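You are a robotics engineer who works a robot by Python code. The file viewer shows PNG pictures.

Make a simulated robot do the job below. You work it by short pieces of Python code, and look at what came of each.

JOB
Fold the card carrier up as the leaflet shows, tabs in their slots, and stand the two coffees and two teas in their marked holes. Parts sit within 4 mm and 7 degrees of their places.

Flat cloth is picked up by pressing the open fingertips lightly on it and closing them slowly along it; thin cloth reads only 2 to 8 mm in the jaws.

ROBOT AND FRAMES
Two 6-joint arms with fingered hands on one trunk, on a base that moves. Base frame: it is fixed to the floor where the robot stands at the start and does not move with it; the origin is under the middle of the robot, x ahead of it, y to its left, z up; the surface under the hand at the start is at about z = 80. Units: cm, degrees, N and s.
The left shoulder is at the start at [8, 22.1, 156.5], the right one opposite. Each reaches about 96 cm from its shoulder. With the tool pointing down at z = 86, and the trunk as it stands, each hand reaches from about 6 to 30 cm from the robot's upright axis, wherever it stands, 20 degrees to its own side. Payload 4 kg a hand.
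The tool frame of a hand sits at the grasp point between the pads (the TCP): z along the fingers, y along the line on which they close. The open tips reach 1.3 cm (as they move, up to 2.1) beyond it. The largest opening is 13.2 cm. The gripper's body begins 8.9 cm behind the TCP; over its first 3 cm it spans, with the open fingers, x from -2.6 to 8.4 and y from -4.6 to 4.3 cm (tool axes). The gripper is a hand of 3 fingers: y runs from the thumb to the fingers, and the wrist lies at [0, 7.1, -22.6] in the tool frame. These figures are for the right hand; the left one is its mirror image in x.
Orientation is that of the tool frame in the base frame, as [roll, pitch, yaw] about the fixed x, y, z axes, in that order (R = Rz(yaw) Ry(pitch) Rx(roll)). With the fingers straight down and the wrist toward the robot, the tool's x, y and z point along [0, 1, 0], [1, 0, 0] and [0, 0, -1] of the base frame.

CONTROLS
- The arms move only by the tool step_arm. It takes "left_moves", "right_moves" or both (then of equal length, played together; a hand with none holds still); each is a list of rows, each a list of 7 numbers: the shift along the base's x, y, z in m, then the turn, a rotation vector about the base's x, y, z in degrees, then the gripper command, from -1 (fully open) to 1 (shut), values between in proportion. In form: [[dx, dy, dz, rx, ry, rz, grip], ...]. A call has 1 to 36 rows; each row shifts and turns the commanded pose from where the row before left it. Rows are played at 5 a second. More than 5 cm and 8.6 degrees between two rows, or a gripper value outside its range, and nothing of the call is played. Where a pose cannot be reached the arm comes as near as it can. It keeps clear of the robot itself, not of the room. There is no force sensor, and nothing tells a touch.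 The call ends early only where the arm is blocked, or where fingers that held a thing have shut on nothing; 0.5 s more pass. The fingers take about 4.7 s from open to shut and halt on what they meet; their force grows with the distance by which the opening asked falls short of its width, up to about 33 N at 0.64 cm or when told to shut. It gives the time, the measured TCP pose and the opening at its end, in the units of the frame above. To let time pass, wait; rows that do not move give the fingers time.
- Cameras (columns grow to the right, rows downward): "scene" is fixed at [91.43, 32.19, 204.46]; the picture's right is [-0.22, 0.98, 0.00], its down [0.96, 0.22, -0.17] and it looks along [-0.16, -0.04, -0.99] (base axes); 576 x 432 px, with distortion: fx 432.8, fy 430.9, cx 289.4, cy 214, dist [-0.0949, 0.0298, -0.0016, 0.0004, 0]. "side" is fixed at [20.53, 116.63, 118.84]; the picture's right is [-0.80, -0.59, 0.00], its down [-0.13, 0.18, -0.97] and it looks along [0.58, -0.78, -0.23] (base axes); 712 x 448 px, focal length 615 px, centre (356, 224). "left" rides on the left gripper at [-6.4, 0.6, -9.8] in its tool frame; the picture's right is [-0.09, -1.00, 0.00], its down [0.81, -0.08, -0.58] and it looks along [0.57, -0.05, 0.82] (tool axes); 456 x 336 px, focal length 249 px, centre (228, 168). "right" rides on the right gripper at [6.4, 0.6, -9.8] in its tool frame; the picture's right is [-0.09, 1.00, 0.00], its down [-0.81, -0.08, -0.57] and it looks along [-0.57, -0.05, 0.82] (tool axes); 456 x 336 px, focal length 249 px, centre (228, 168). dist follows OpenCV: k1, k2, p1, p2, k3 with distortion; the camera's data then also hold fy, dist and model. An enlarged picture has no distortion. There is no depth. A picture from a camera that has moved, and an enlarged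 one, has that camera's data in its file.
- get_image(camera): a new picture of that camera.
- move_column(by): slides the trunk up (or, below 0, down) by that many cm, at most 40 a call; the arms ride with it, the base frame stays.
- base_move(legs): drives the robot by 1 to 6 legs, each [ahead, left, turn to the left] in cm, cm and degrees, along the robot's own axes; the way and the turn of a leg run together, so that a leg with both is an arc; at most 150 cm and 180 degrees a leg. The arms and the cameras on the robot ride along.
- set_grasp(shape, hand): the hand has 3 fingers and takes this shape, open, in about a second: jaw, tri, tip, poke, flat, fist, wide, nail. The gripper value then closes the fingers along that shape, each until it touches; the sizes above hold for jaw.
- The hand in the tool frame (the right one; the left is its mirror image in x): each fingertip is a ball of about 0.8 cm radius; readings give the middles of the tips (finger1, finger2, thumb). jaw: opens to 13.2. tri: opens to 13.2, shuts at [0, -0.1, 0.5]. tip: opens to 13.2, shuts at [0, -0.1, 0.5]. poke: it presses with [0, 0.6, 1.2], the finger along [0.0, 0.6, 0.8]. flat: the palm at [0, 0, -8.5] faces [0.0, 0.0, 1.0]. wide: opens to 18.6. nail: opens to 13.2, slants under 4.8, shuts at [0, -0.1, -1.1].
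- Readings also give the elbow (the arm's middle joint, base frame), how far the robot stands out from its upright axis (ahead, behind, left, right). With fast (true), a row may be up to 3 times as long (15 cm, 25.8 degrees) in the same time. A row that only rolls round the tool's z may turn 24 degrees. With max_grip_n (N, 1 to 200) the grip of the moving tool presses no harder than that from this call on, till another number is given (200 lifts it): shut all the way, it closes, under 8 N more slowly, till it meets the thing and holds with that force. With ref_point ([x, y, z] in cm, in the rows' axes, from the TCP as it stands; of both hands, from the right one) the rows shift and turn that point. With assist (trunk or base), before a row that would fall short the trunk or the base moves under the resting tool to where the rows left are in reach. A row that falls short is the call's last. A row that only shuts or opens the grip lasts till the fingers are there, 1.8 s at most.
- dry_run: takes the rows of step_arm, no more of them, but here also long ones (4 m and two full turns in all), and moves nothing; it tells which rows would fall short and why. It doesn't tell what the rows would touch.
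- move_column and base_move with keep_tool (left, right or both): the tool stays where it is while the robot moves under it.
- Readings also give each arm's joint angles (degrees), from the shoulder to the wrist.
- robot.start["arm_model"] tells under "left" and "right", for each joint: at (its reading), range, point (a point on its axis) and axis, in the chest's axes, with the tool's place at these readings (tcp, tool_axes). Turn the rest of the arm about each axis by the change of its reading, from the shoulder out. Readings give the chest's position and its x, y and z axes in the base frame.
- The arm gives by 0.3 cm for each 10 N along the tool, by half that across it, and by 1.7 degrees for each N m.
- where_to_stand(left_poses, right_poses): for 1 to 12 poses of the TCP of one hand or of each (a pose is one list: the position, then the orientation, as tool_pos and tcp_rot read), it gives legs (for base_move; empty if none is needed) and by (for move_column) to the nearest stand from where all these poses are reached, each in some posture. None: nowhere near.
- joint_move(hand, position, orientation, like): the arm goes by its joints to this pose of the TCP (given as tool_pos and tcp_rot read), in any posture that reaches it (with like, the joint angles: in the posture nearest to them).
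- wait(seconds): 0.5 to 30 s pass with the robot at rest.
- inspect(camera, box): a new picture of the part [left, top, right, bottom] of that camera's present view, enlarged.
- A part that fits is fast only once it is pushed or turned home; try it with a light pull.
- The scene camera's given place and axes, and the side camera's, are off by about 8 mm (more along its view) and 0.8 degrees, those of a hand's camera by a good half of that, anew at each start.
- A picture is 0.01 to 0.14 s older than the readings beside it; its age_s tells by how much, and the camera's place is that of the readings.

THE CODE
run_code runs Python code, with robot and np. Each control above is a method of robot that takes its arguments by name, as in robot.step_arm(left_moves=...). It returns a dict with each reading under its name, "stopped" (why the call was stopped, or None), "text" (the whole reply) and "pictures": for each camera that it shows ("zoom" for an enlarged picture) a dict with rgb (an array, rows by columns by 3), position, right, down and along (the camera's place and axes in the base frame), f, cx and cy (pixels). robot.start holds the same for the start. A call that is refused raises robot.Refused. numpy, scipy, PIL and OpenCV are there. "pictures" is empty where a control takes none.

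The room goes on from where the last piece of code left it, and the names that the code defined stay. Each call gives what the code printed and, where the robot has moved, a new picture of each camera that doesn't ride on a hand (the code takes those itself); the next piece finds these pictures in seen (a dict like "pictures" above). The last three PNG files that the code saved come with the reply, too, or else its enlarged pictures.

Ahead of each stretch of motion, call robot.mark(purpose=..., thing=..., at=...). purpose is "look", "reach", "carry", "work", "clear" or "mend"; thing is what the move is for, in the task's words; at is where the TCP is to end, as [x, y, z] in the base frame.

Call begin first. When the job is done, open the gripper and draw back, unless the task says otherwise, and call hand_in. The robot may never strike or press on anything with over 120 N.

Request:
begin()

```text
The code runs in /workdir/runs/start0.
clock: 0.0
left_tool_pos: [30.19, 72.3, 103.09]
left_tcp_rot: [180.0, 0.1, 90.1]
left_gripper_width: 13.22
left_shape: jaw
left_fingertips: [[-1.15, 7.44, 0.49], [1.14, 7.46, 0.59], [-0.11, -7.5, 0.35]]
left_joint angles: [59.9, 32.4, 0.0, 62.4, -36.9, -112.6, -69.0]
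left_elbow: [19.53, 42.09, 126.87]
right_tool_pos: [56.6, 5.83, 99.7]
right_tcp_rot: [-179.8, 0.1, 90.1]
right_gripper_width: 13.19
right_shape: jaw
right_fingertips: [[1.16, 7.4, 0.57], [-1.23, 7.42, 0.53], [0.06, -7.54, 0.42]]
right_joint angles: [-26.6, 43.9, 0.0, 36.3, 18.6, -115.7, 29.3]
right_elbow: [33.79, -8.98, 132.29]
trunk travel left (down, up): [-81.7, 2.3]
robot x, y, heading: [0.33, 0.14, -0.2]
stands out: [70.1, 29.0, 77.4, 31.4]
chest position: [0.4, 0.29, 156.34]
chest axes: [[1.0, 0.0, -0.0027], [0.0, 1.0, -0.0021], [0.0027, 0.0021, 1.0]]
at 0 s; pictures: scene, side
```

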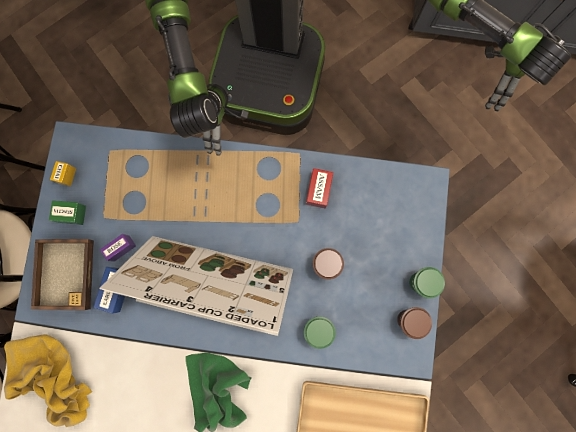

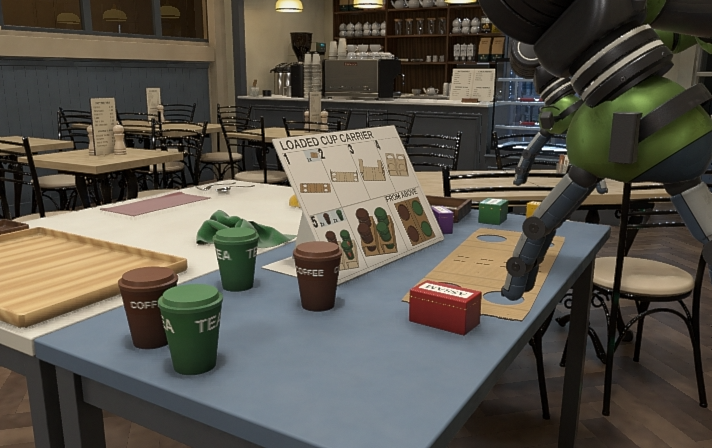

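```python
from PIL import Image
print(robot.start.keys())
def save(r,name,rot=0,key='zoom'):
    im=Image.fromarray(r['pictures'][key]['rgb'])
    if rot: im=im.rotate(rot,expand=True)
    im.save(name); return im.size
r=robot.inspect(camera='scene',box=[95,215,305,350]); print(save(r,'a.png',180)); print(r['text'])
r=robot.inspect(camera='side',box=[265,115,455,285]); print(save(r,'b.png'))
r=robot.inspect(camera='scene',box=[95,120,310,250]); print(save(r,'c.png'))
print({k:v for k,v in r['pictures']['zoom'].items() if k!='rgb'})
```

```text
dict_keys(['stopped', 'text', 'clock', 'left_tool_pos', 'left_tcp_rot', 'left_gripper_width', 'left_shape', 'left_fingertips', 'left_joint angles', 'left_elbow', 'right_tool_pos', 'right_tcp_rot', 'right_gripper_width', 'right_shape', 'right_fingertips', 'right_joint angles', 'right_elbow', 'trunk travel left (down, up)', 'robot x, y, heading', 'stands out', 'chest position', 'chest axes', 'pictures', 'arm_model'])
(576, 435)
2.67 times; it has an f, cx and cy of its own
(712, 448)
(576, 435)
{'position': array([ 91.43,  32.19, 204.46]), 'right': array([-0.2202,  0.9754,  0.    ]), 'down': array([ 0.9614,  0.2171, -0.1688]), 'along': array([-0.1647, -0.0372, -0.9856]), 'f': 1135.7, 'cx': 521.7, 'cy': 295.3, 'age_s': 0.089}
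at 0 s; pictures: a.png, b.png, c.png
```

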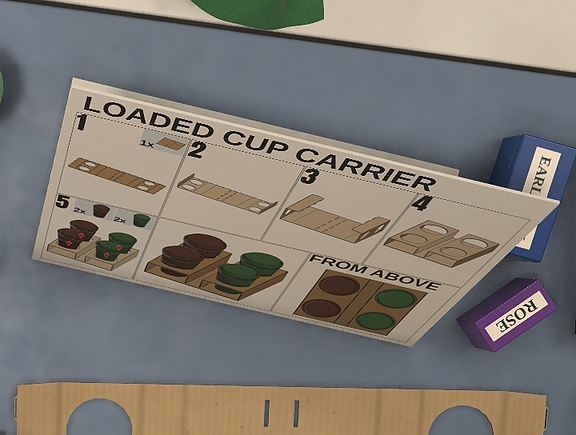

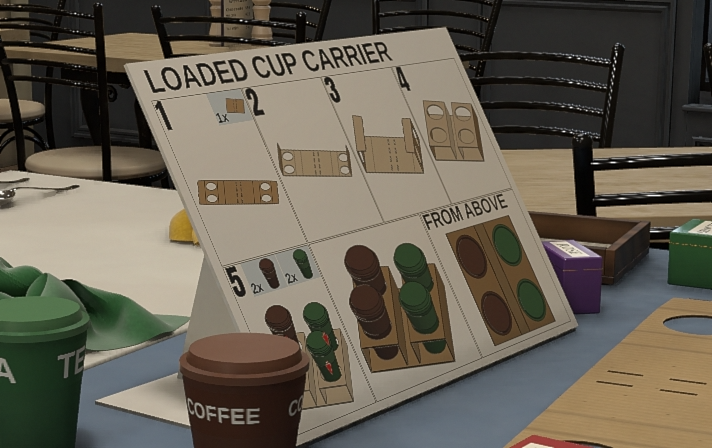

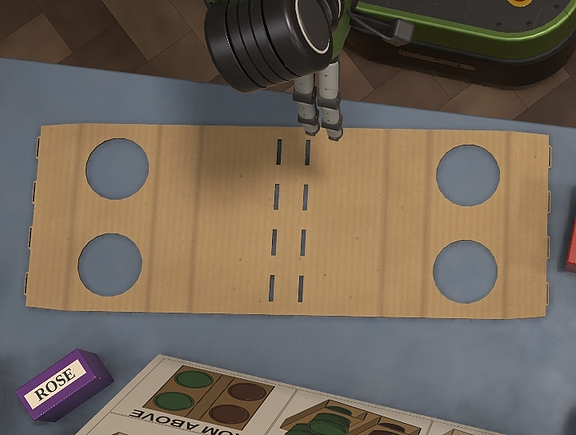

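```python
r=robot.inspect(camera='scene',box=[195,260,290,330]); print(save(r,'a.png',180))
r=robot.inspect(camera='scene',box=[112,250,207,320]); print(save(r,'b.png',180))
r=robot.inspect(camera='side',box=[300,130,420,205]); print(save(r,'c.png'))
```

```text
(576, 435)
(576, 435)
(712, 448)
at 0 s; pictures: a.png, b.png, c.png
```

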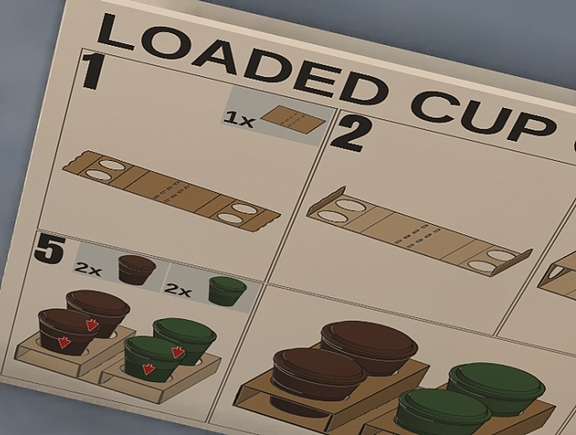

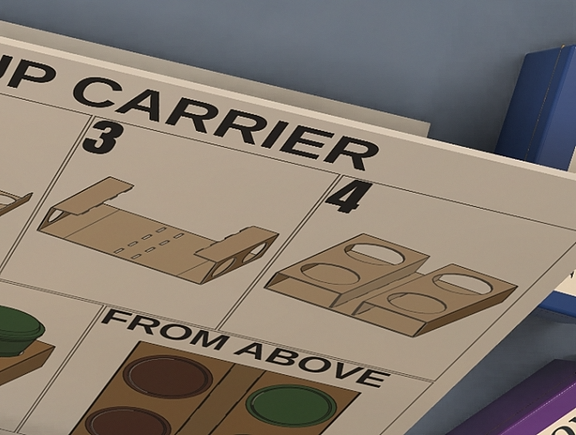

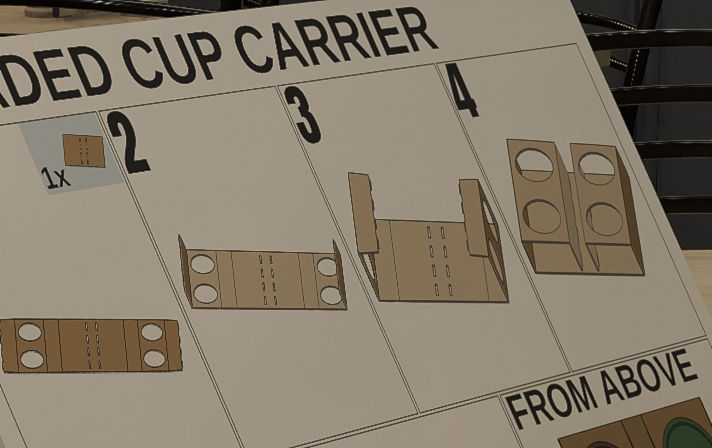

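```python
r=robot.inspect(camera='scene',box=[195,235,295,310]); print(save(r,'a.png',180))
r=robot.get_image(camera='right'); print(save(r,'b.png',0,'right'))
print({k:v for k,v in r['pictures']['right'].items() if k!='rgb'})
r=robot.get_image(camera='left'); print(save(r,'c.png',0,'left'))
print(robot.start['arm_model'])
```

```text
(576, 435)
(456, 336)
{'position': array([ 57.05,  12.28, 109.55]), 'right': array([ 9.957e-01, -9.280e-02, -8.000e-04]), 'down': array([-0.0753, -0.8136,  0.5765]), 'along': array([-0.0542, -0.574 , -0.817 ]), 'f': 248.8, 'cx': 228.0, 'cy': 168.0, 'age_s': 0.071}
(456, 336)
{'left': {'at': [59.87, 32.38, 0.0, 62.43, -36.95, -112.61, -69.0], 'range': [[-107.0, 107.0], [-66.0, 124.0], [0.0, 0.0], [2.0, 147.0], [-164.0, 164.0], [-115.0, 115.0], [-172.0, 172.0]], 'point': [[7.56, 21.73, 10.44], [7.58, 21.75, 0.08], [10.63, 26.98, -9.4], [19.35, 41.95, -29.48], [24.99, 51.67, -32.31], [36.62, 71.71, -30.29], [32.14, 71.72, -35.67]], 'axis': [[-0.0027, -0.0021, 1.0], [0.8649, -0.5019, 0.0012], [0.0, 0.0, 0.0], [0.8649, -0.5019, 0.0012], [-0.4999, -0.8617, -0.0869], [0.7181, -0.3563, -0.5978], [0.6391, -0.0023, 0.7691]], 'slides': [False, False, False, False, False, False, False], 'tcp': [29.65, 71.78, -52.88], 'tool_axes': [[-0.0002, 1.0, 0.0031], [1.0, 0.0002, 0.0047], [0.0047, 0.0031, -1.0]]}, 'right': {'at': [-26.6, 43.86, 0.0, 36.32, 18.65, -115.74, 29.31], 'range': [[-107.0, 107.0], [-66.0, 124.0], [0.0, 0.0], [2.0, 147.0], [-164.0, 164.0], [-115.0, 115.0], [-172.0, 172.0]], 'point': [[7.56, -22.44, 10.35], [7.58, -22.42, -0.01], [14.58, -18.91, -8.1], [33.33, -9.51, -24.33], [42.41, -4.96, -29.9], [62.91, 5.31, -33.79], [58.43, 5.33, -39.17]], 'axis': [[0.0027, 0.0021, -1.0], [0.4477, -0.8942, -0.0007], [0.0, 0.0, 0.0], [0.4477, -0.8942,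 -0.0007], [0.8815, 0.4415, -0.1672], [0.3763, -0.871, -0.3159], [-0.6397, 0.0024, -0.7686]], 'slides': [False, False, False, False, False, False, False], 'tcp': [55.93, 5.38, -56.38], 'tool_axes': [[0.0, 1.0, 0.0031], [1.0, 0.0, 0.004], [0.004, 0.0031, -1.0]]}}
at 0 s; pictures: a.png, b.png, c.png
```

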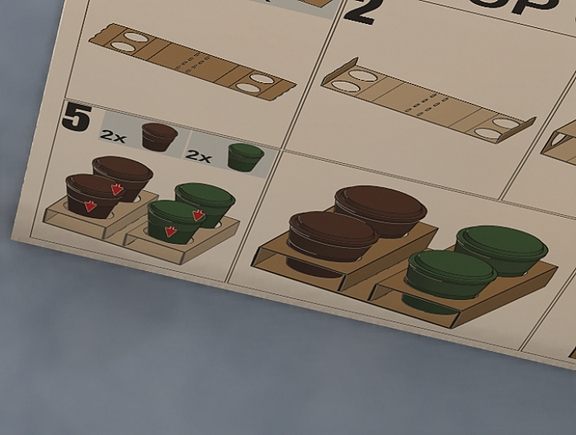

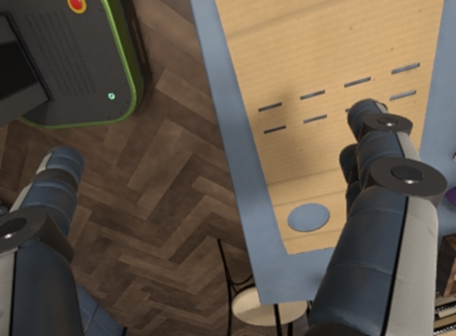

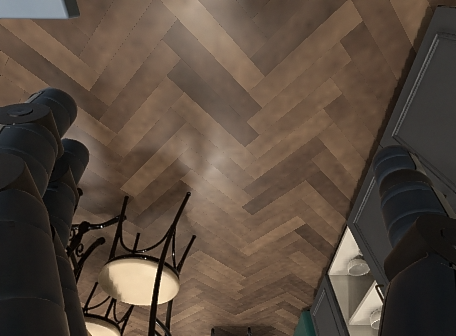

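```python
import pickle, cv2
from scipy.spatial.transform import Rotation as Rot
def zoom(cam,box,name=None,scale=1):
    p=robot.inspect(camera=cam,box=box)['pictures']['zoom']
    if name:
        im=Image.fromarray(p['rgb'])
        if scale!=1: im=im.resize((int(im.width*scale),int(im.height*scale)),Image.BICUBIC)
        im.save(name)
    return p
def ray(p,u,v):
    fy=p.get('fy',p['f'])
    if 'dist' in p and p['dist'] is not None:
        K=np.array([[p['f'],0,p['cx']],[0,fy,p['cy']],[0,0,1]])
        x,y=cv2.undistortPoints(np.array([[[u,v]]],float),K,np.array(p['dist'],float))[0,0]
    else: x=(u-p['cx'])/p['f']; y=(v-p['cy'])/fy
    d=np.array(p['along'])+x*np.array(p['right'])+y*np.array(p['down'])
    return np.array(p['position'],float),d/np.linalg.norm(d)
def hit(p,u,v,z=80):
    o,d=ray(p,u,v); return o+d*(z-o[2])/d[2]
def proj(p,P):
    P=np.atleast_2d(P)-np.array(p['position'])
    z=P@np.array(p['along']); x=P@np.array(p['right'])/z; y=P@np.array(p['down'])/z
    if 'dist' in p and p['dist'] is not None:
        k1,k2,p1,p2,k3=p['dist']; r2=x*x+y*y; k=1+k1*r2+k2*r2*r2+k3*r2**3
        x,y=x*k+2*p1*x*y+p2*(r2+2*x*x), y*k+p1*(r2+2*y*y)+2*p2*x*y
    return np.stack([p['cx']+p['f']*x,p['cy']+p.get('fy',p['f'])*y],1)
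zA=zoom('scene',[95,143,205,228],'a.png',2)
zB=zoom('scene',[200,143,310,228],'b.png',2)
zS=zoom('side',[395,215,580,330],'c.png',1.6)
for z in (zA,zB,zS): print({k:v for k,v in z.items() if k!='rgb'})
print({k:v for k,v in robot.start['pictures']['scene'].items() if k!='rgb'})
```

```text
{'position': array([ 91.43,  32.19, 204.46]), 'right': array([-0.2202,  0.9754,  0.    ]), 'down': array([ 0.9614,  0.2171, -0.1688]), 'along': array([-0.1647, -0.0372, -0.9856]), 'f': 2162.2, 'cx': 995.5, 'cy': 362.7, 'age_s': 0.089}
{'position': array([ 91.43,  32.19, 204.46]), 'right': array([-0.2202,  0.9754,  0.    ]), 'down': array([ 0.9614,  0.2171, -0.1688]), 'along': array([-0.1647, -0.0372, -0.9856]), 'f': 2195.0, 'cx': 463.7, 'cy': 363.3, 'age_s': 0.089}
{'position': array([ 20.53, 116.63, 118.84]), 'right': array([-0.8044, -0.5942,  0.    ]), 'down': array([-0.1344,  0.1819, -0.9741]), 'along': array([ 0.5788, -0.7835, -0.2262]), 'f': 2368.6, 'cx': -150.1, 'cy': 37.3, 'age_s': 0.094}
{'position': array([ 91.43,  32.19, 204.46]), 'right': array([-0.2202,  0.9754,  0.    ]), 'down': array([ 0.9614,  0.2171, -0.1688]), 'along': array([-0.1647, -0.0372, -0.9856]), 'f': 432.8, 'cx': 289.4, 'cy': 214.0, 'fy': 430.9, 'dist': array([-0.0949,  0.0298, -0.0016,  0.0004,  0.    ]), 'model': 'radial', 'age_s': 0.089}
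at 0 s; pictures: a.png, b.png, c.png
```

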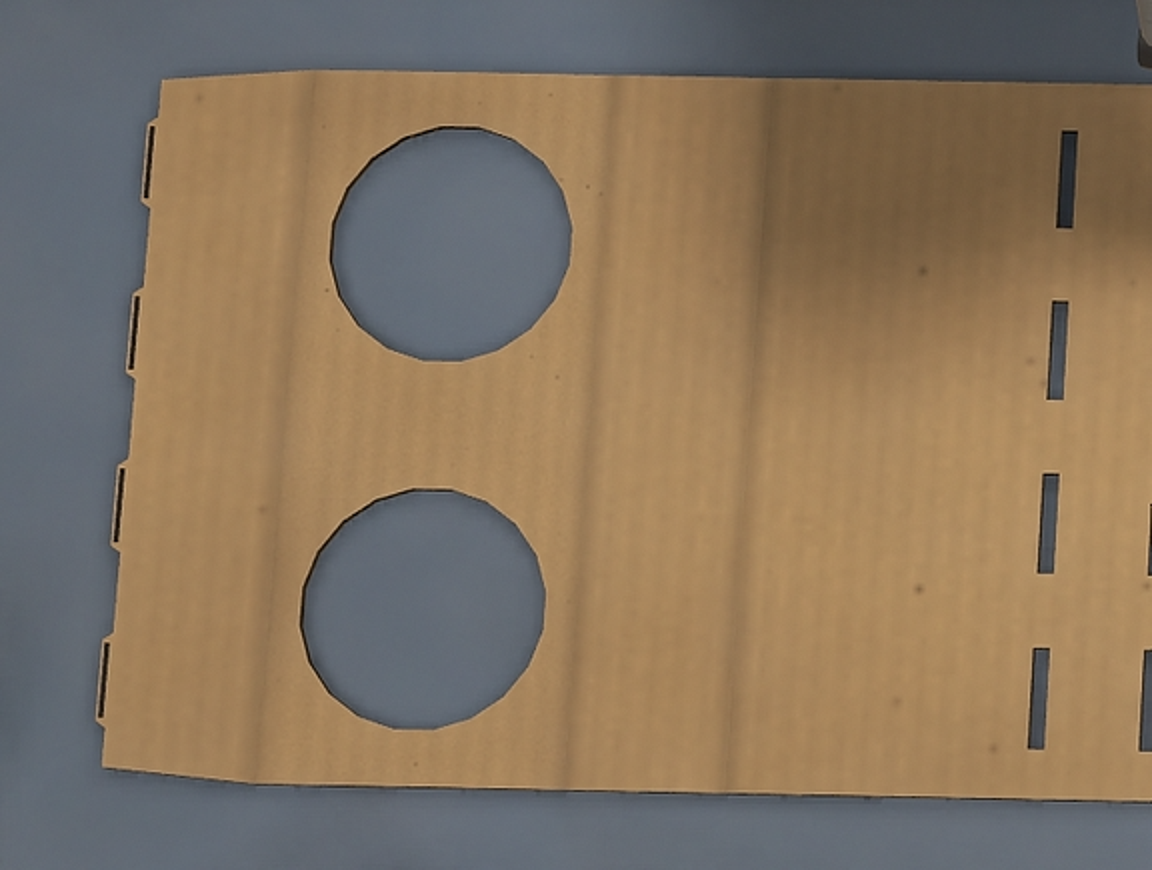

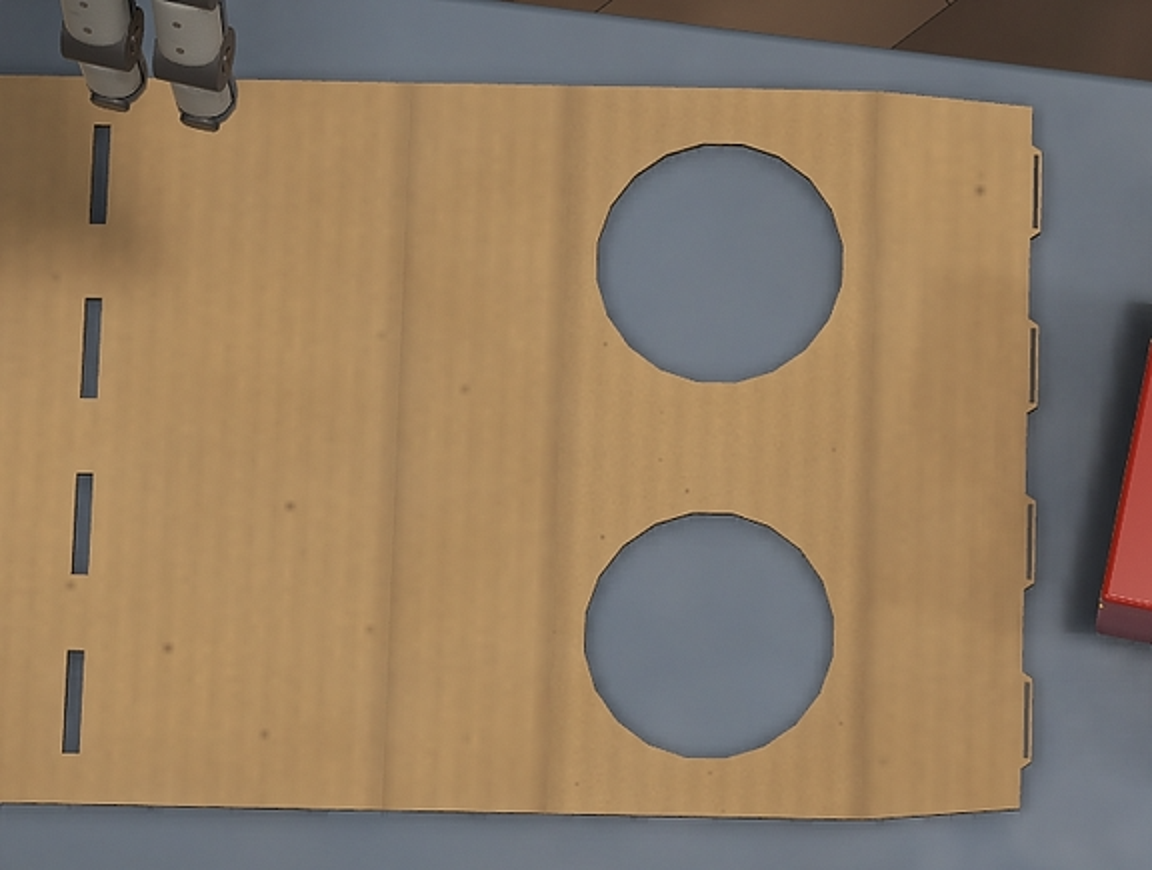

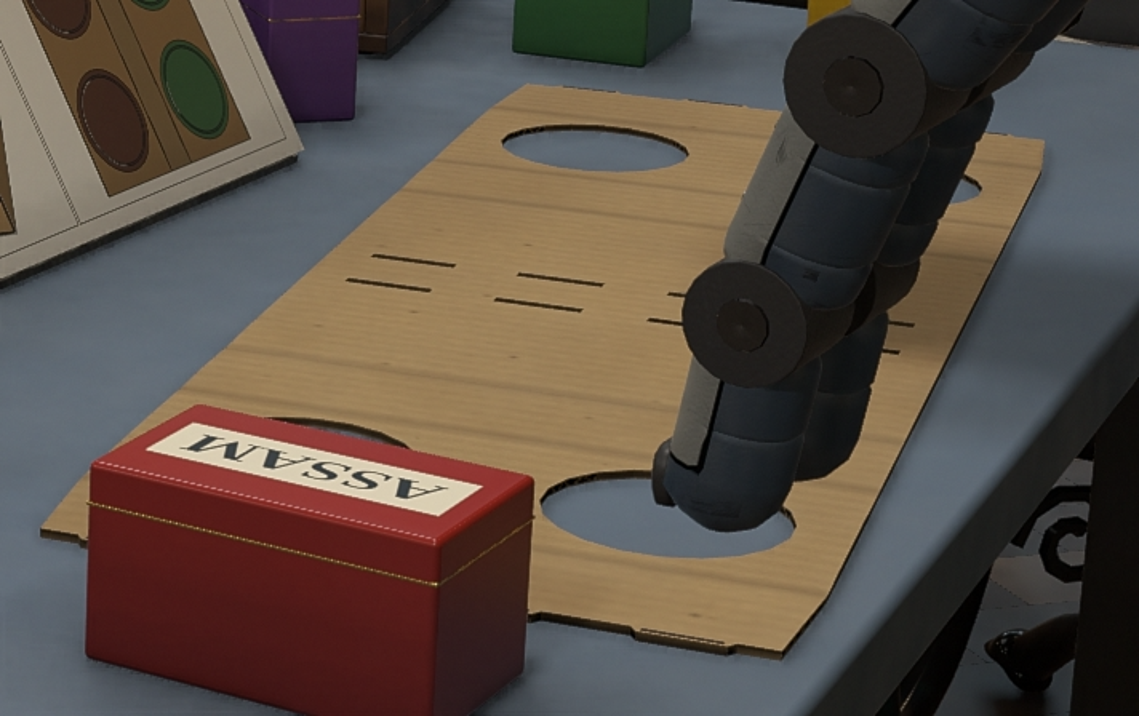

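```python
np.set_printoptions(precision=2,suppress=True,linewidth=150)
ptsA={'endN':(162,80),'endF':(103,767),'c3N':(315,70),'c3F':(253,784),'c2N':(618,76),'c2F':(565,790),'c1N':(773,79),'c1F':(728,793),'h1':(451,243),'h2':(423,609),'s1':(1068,179),'s4':(1039,699),'tab1':(145,162),'tab4':(99,680)}
ptsB={'endN':(1032,107),'endF':(1020,808),'c3N':(877,93),'c3F':(862,819),'c2N':(570,87),'c2F':(547,813),'c1N':(412,84),'c1F':(385,809),'h1':(720,263),'h2':(709,635),'s1':(101,174),'s4':(73,702),'tab1':(1042,192),'tab4':(1032,720)}
PA={k:hit(zA,u/2,v/2,80.3) for k,(u,v) in ptsA.items()}
PB={k:hit(zB,u/2,v/2,80.3) for k,(u,v) in ptsB.items()}
for k in PA: print(k,PA[k],PB[k])
C=np.mean([PA[k] for k in PA]+[PB[k] for k in PB],0)
d=np.mean([PB[k]-PA[k] for k in PA],0); d/=np.linalg.norm(d)
e=np.array([d[1],-d[0],0]);print(C,d,e,np.degrees(np.arctan2(e[1],e[0])))
for k in PA: print(k,np.array([(PA[k]-C)@e,(PA[k]-C)@d]),np.array([(PB[k]-C)@e,(PB[k]-C)@d]))
def tri(obs):
    A=np.zeros((3,3));b=np.zeros(3)
    for p,u,v in obs:
        o,dd=ray(p,u,v);M=np.eye(3)-np.outer(dd,dd);A+=M;b+=M@o
    X=np.linalg.solve(A,b)
    res=[np.linalg.norm(np.cross(X-ray(p,u,v)[0],ray(p,u,v)[1])) for p,u,v in obs]
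    return X,np.array(res)
print(tri([(zA,81,40),(zS,1044/1.6,140/1.6)]))
print(tri([(zA,103/2,767/2),(zS,526/1.6,85/1.6)]))
print(tri([(zB,516,53.5),(zS,783/1.6,652/1.6)]))
print(tri([(zB,510,404),(zS,41/1.6,530/1.6)]))
S0=robot.start['pictures']['scene']
for n,(u,v) in {'tblNR':(56,122),'tblNL':(449,169),'tblFL':(433,378),'tblFR':(16,321),'leafN1':(152,237),'leafN2':(293,267)}.items(): print(n,hit(S0,u,v,80))
zC=zoom('scene',[10,110,200,340],'a.png',2)
zD=zoom('scene',[270,140,460,360],'b.png',2)
zR=zoom('right',[200,0,456,280],'c.png',2)
```

```text
endN [ 63.63 -30.14  80.3 ] [51.97 26.43 80.3 ]
endF [ 83.97 -25.78  80.3 ] [72.4  30.61 80.3 ]
c3N [ 62.32 -25.77  80.3 ] [52.56 21.89 80.3 ]
c3F [ 83.49 -21.39  80.3 ] [73.71 26.27 80.3 ]
c2N [ 60.51 -16.88  80.3 ] [54.37 13.04 80.3 ]
c2F [ 81.66 -12.49  80.3 ] [75.52 17.44 80.3 ]
c1N [ 59.58 -12.33  80.3 ] [55.31  8.48 80.3 ]
c1F [80.71 -7.85 80.3 ] [76.43 12.9  80.3 ]
h1 [ 66.58 -20.31  80.3 ] [58.61 18.56 80.3 ]
h2 [ 77.42 -18.02  80.3 ] [69.46 20.78 80.3 ]
s1 [60.63 -2.94 80.3 ] [59.98  0.24 80.3 ]
s4 [76.03  0.25 80.3 ] [75.39  3.41 80.3 ]
tab1 [ 66.18 -29.9   80.3 ] [54.44 27.28 80.3 ]
tab4 [ 81.53 -26.65  80.3 ] [69.83 30.39 80.3 ]
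[68.01  0.27 80.3 ] [-0.2   0.98  0.  ] [0.98 0.2  0.  ] 11.59927034663342
endN [-10.4  -28.91] [-10.45  28.85]
endF [ 10.4  -28.73] [10.41 28.84]
c3N [-10.8  -24.36] [-10.78  24.29]
c3F [ 10.81 -24.33] [10.81 24.32]
c2N [-10.8  -15.29] [-10.79  15.25]
c2F [ 10.81 -15.25] [10.82 15.31]
c1N [-10.79 -10.65] [-10.79  10.6 ]
c1F [ 10.81 -10.51] [10.79 10.68]
h1 [ -5.54 -19.87] [-5.53 19.81]
h2 [  5.54 -19.8 ] [ 5.54 19.8 ]
s1 [-7.87 -1.66] [-7.87  1.59]
s4 [ 7.86 -1.63] [7.86 1.59]
tab1 [ -7.85 -29.18] [-7.86 29.19]
tab4 [  7.83 -29.09] [ 7.84 29.14]
(array([ 64.79, -28.61,  82.61]), array([0.68, 0.68]))
(array([ 84.68, -24.26,  82.76]), array([0.65, 0.65]))
(array([53.21, 26.84, 82.06]), array([0.72, 0.72]))
(array([73.23, 31.  , 82.16]), array([0.64, 0.64]))
tblNR [ 58.2 -50.1  80. ]
tblNL [46.62 71.32 80.  ]
tblFL [107.51  77.07  80.  ]
tblFR [119.28 -43.23  80.  ]
leafN1 [ 86.17 -10.14  80.  ]
leafN2 [85.49 31.9  80.  ]
at 0 s; pictures: a.png, b.png, c.png
```

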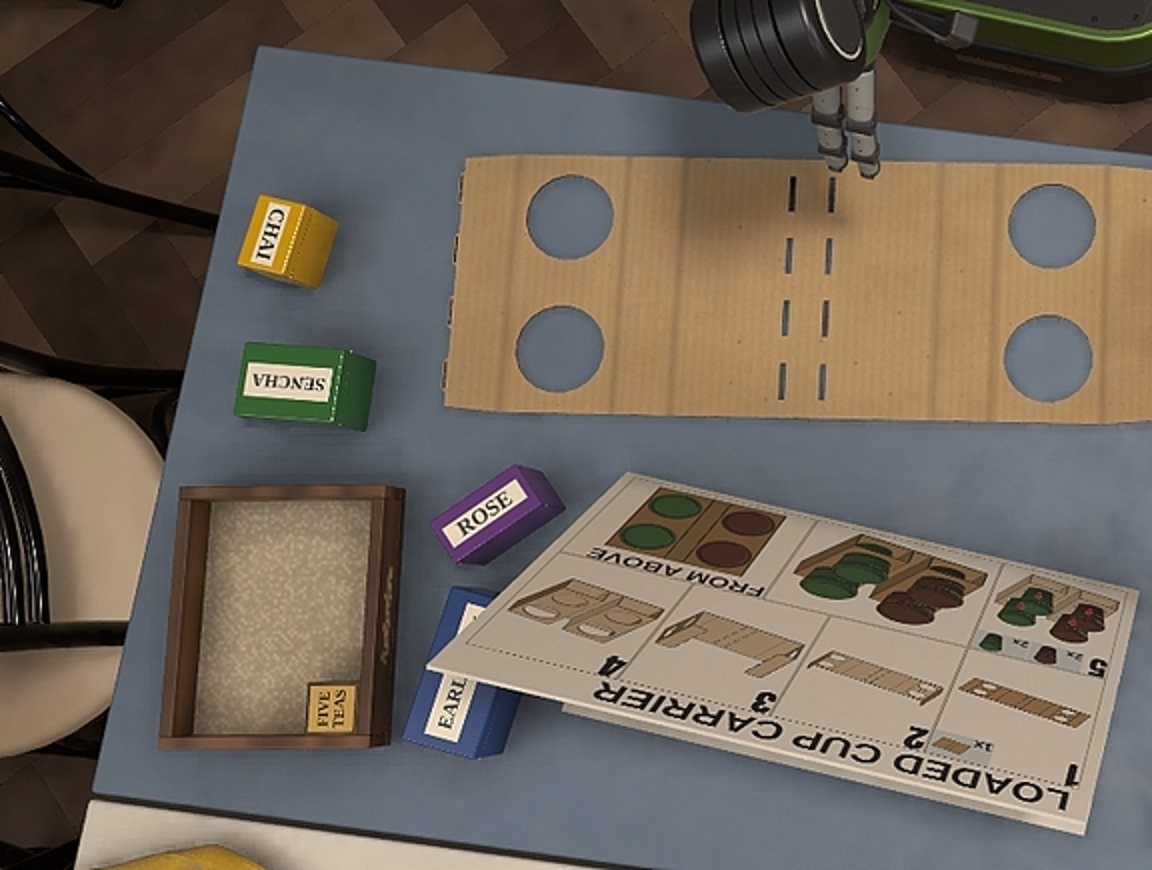

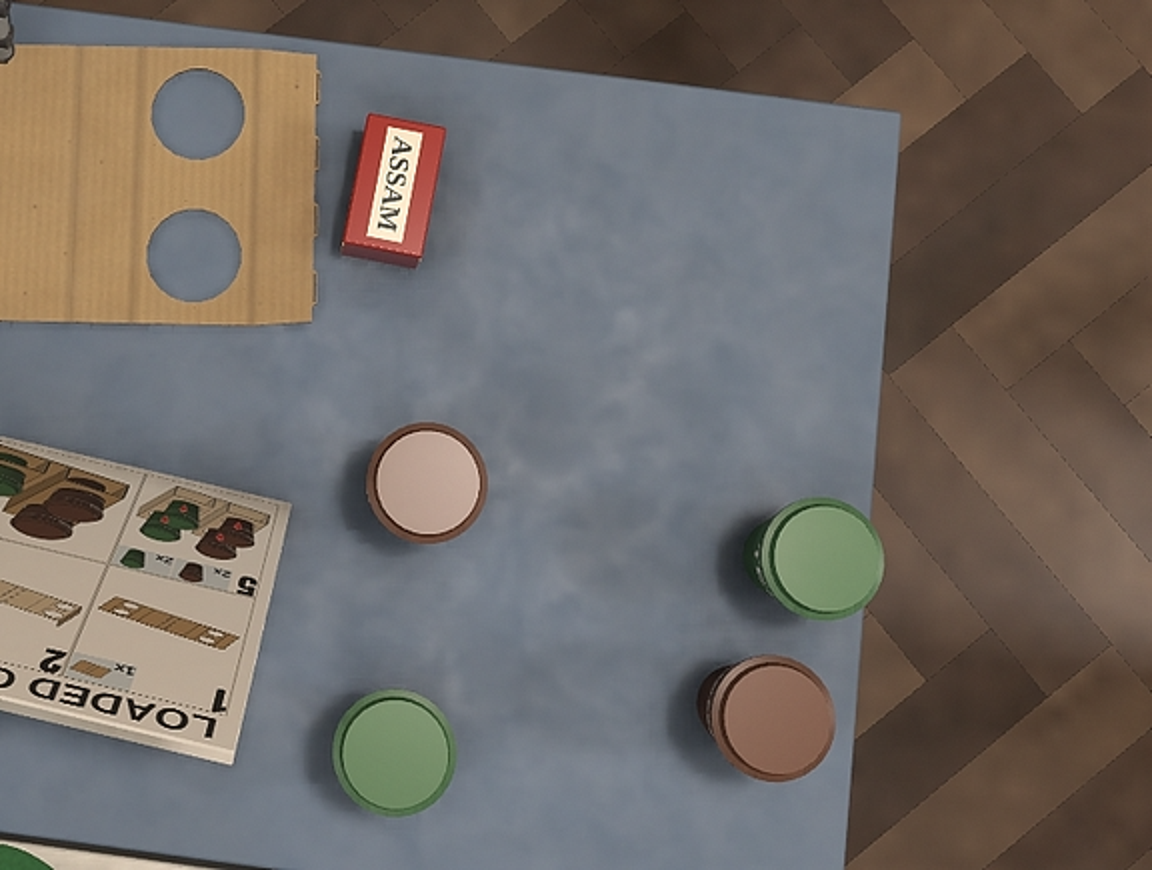

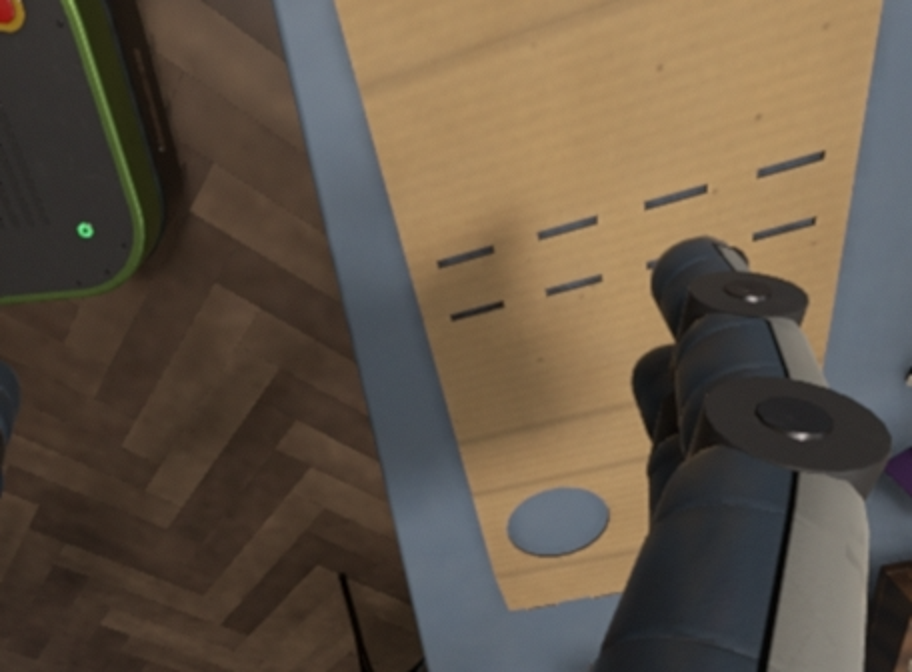

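```python
st=robot.start
def RT(r,h):
    return Rot.from_euler('xyz',r[h+'_tcp_rot'],degrees=True).as_matrix(),np.array(r[h+'_tool_pos'],float)
def tips(r,h):
    R,t=RT(r,h); return np.array(r[h+'_fingertips'])@R.T+t
from PIL import ImageDraw
def overlay(p,pts,name,scale=2,rad=None,lines=None):
    im=Image.fromarray(p['rgb']); im=im.resize((int(im.width*scale),int(im.height*scale)),Image.BICUBIC); dr=ImageDraw.Draw(im)
    if pts is not None and len(pts):
      for P,(u,v) in zip(np.atleast_2d(pts),proj(p,pts)*scale):
        rr=3 if rad is None else rad*p['f']*scale/((P-p['position'])@p['along'])
        if rr>0: dr.ellipse([u-rr,v-rr,u+rr,v+rr],outline=(255,0,0)); dr.point([u,v],fill=(255,255,0))
    for L in (lines or []):
        L=np.array(L); L=np.concatenate([np.linspace(a,b,12) for a,b in zip(L[:-1],L[1:])]); L=L[(L-p['position'])@p['along']>1]
        if len(L)>1: dr.line([tuple(x) for x in proj(p,L)*scale],fill=(0,255,255))
    if name: im.save(name)
    return im
for h in ('left','right'):
    print(h,tips(st,h),proj(st['pictures']['scene'],tips(st,h)),proj(st['pictures']['side'],tips(st,h)))
z1=zoom('scene',[165,100,261,172]); z2=zoom('scene',[455,55,551,127]); z3=zoom('side',[470,110,610,200]); z4=zoom('side',[480,160,712,310])
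i1=overlay(z1,tips(st,'right'),None,1.5,.8); i2=overlay(z2,tips(st,'left'),None,1.5,.8)
def hcat(ims,name):
    W=sum(i.width for i in ims);H=max(i.height for i in ims);o=Image.new('RGB',(W,H));x=0
    for i in ims:o.paste(i,(x,0));x+=i.width
    o.save(name)
hcat([i1,i2],'a.png')
overlay(z3,tips(st,'right'),'b.png',1.5,.8);overlay(z4,tips(st,'left'),'c.png',1.5,.8)
```

```text
left [[ 37.63  71.16 102.6 ]
 [ 37.65  73.45 102.5 ]
 [ 22.69  72.18 102.74]] [[485.12 111.96]
 [493.57 114.17]
 [495.95  60.96]] [[521.87 289.65]
 [510.21 298.78]
 [738.31 337.2 ]]
right [[64.    7.   99.1 ]
 [64.02  4.61 99.15]
 [49.06  5.88 99.31]] [[216.33 158.76]
 [207.22 156.85]
 [226.53 103.94]] [[516.76 189.07]
 [521.54 187.11]
 [600.9  195.7 ]]
at 0 s; pictures: a.png, b.png, c.png
```

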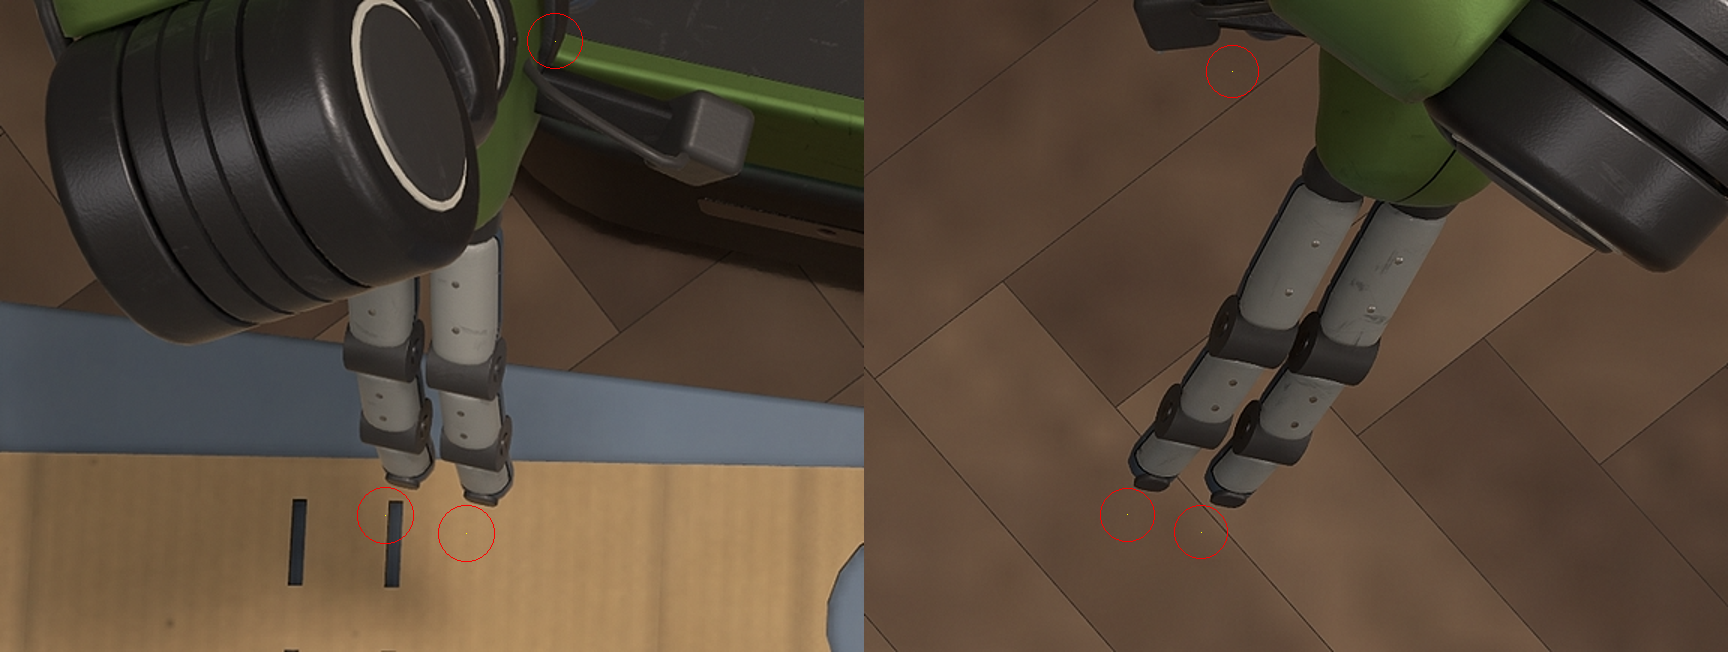

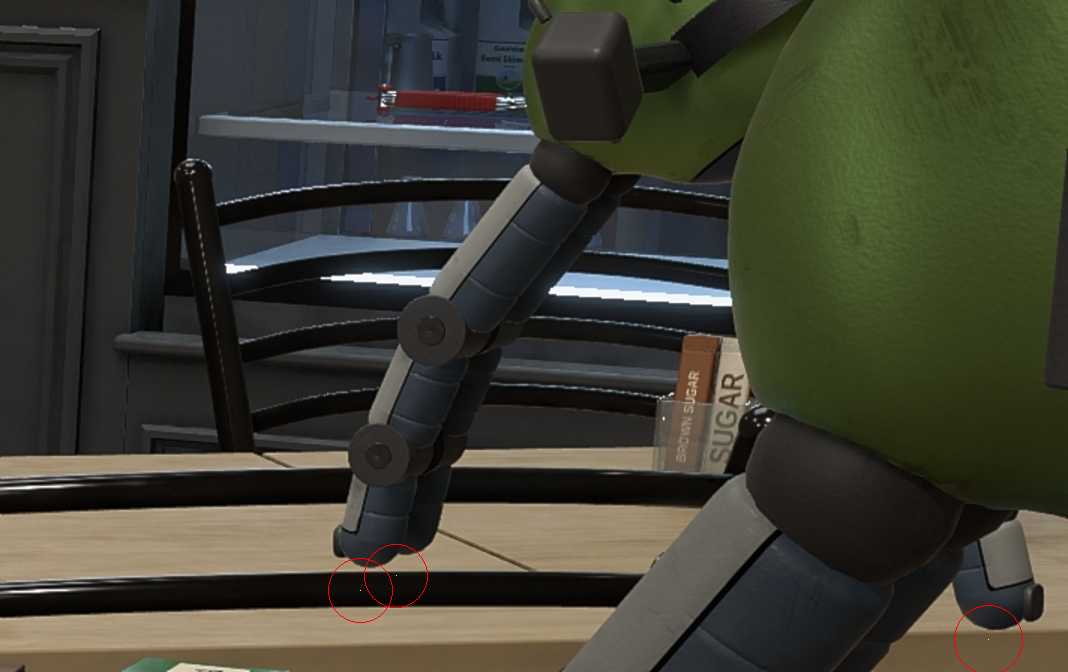

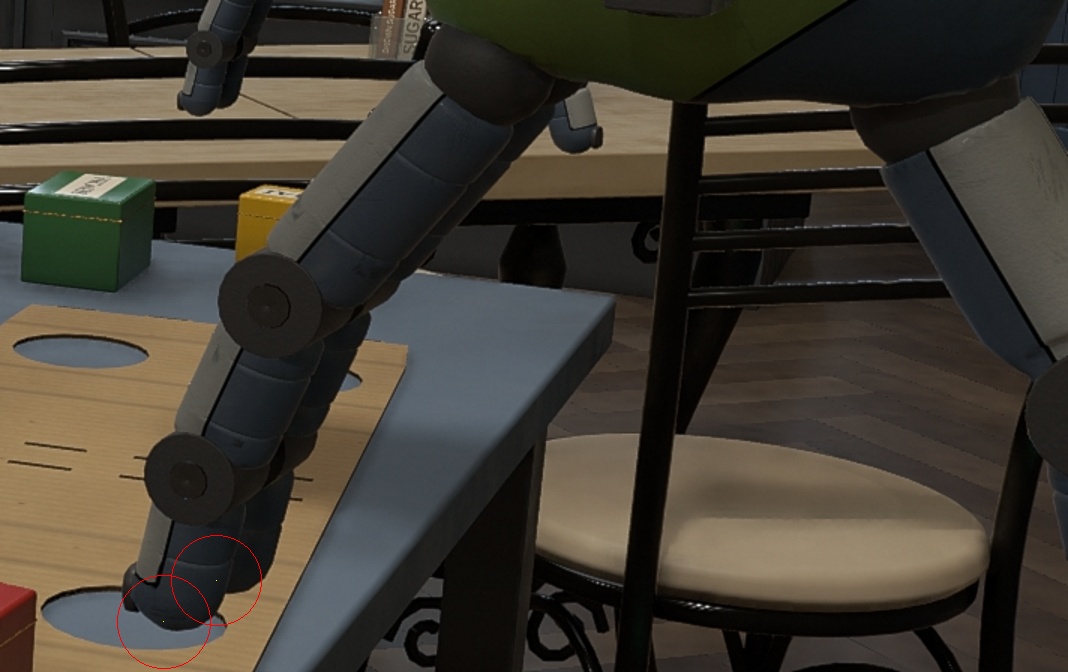

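```python
zR2=zoom('right',[0,0,456,336]); zL2=zoom('left',[0,0,456,336])
overlay(zR2,tips(st,'right'),'a.png',2.5,.8);overlay(zL2,tips(st,'left'),'b.png',2.5,.8)
z5=zoom('side',[0,200,400,448],'c.png',1.6)
print({k:v for k,v in zR2.items() if k!='rgb'})
```

```text
{'position': array([ 57.05,  12.28, 109.55]), 'right': array([ 1.  , -0.09, -0.  ]), 'down': array([-0.08, -0.81,  0.58]), 'along': array([-0.05, -0.57, -0.82]), 'f': 248.8, 'cx': 228.0, 'cy': 168.0, 'age_s': 0.071}
at 0 s; pictures: a.png, b.png, c.png
```

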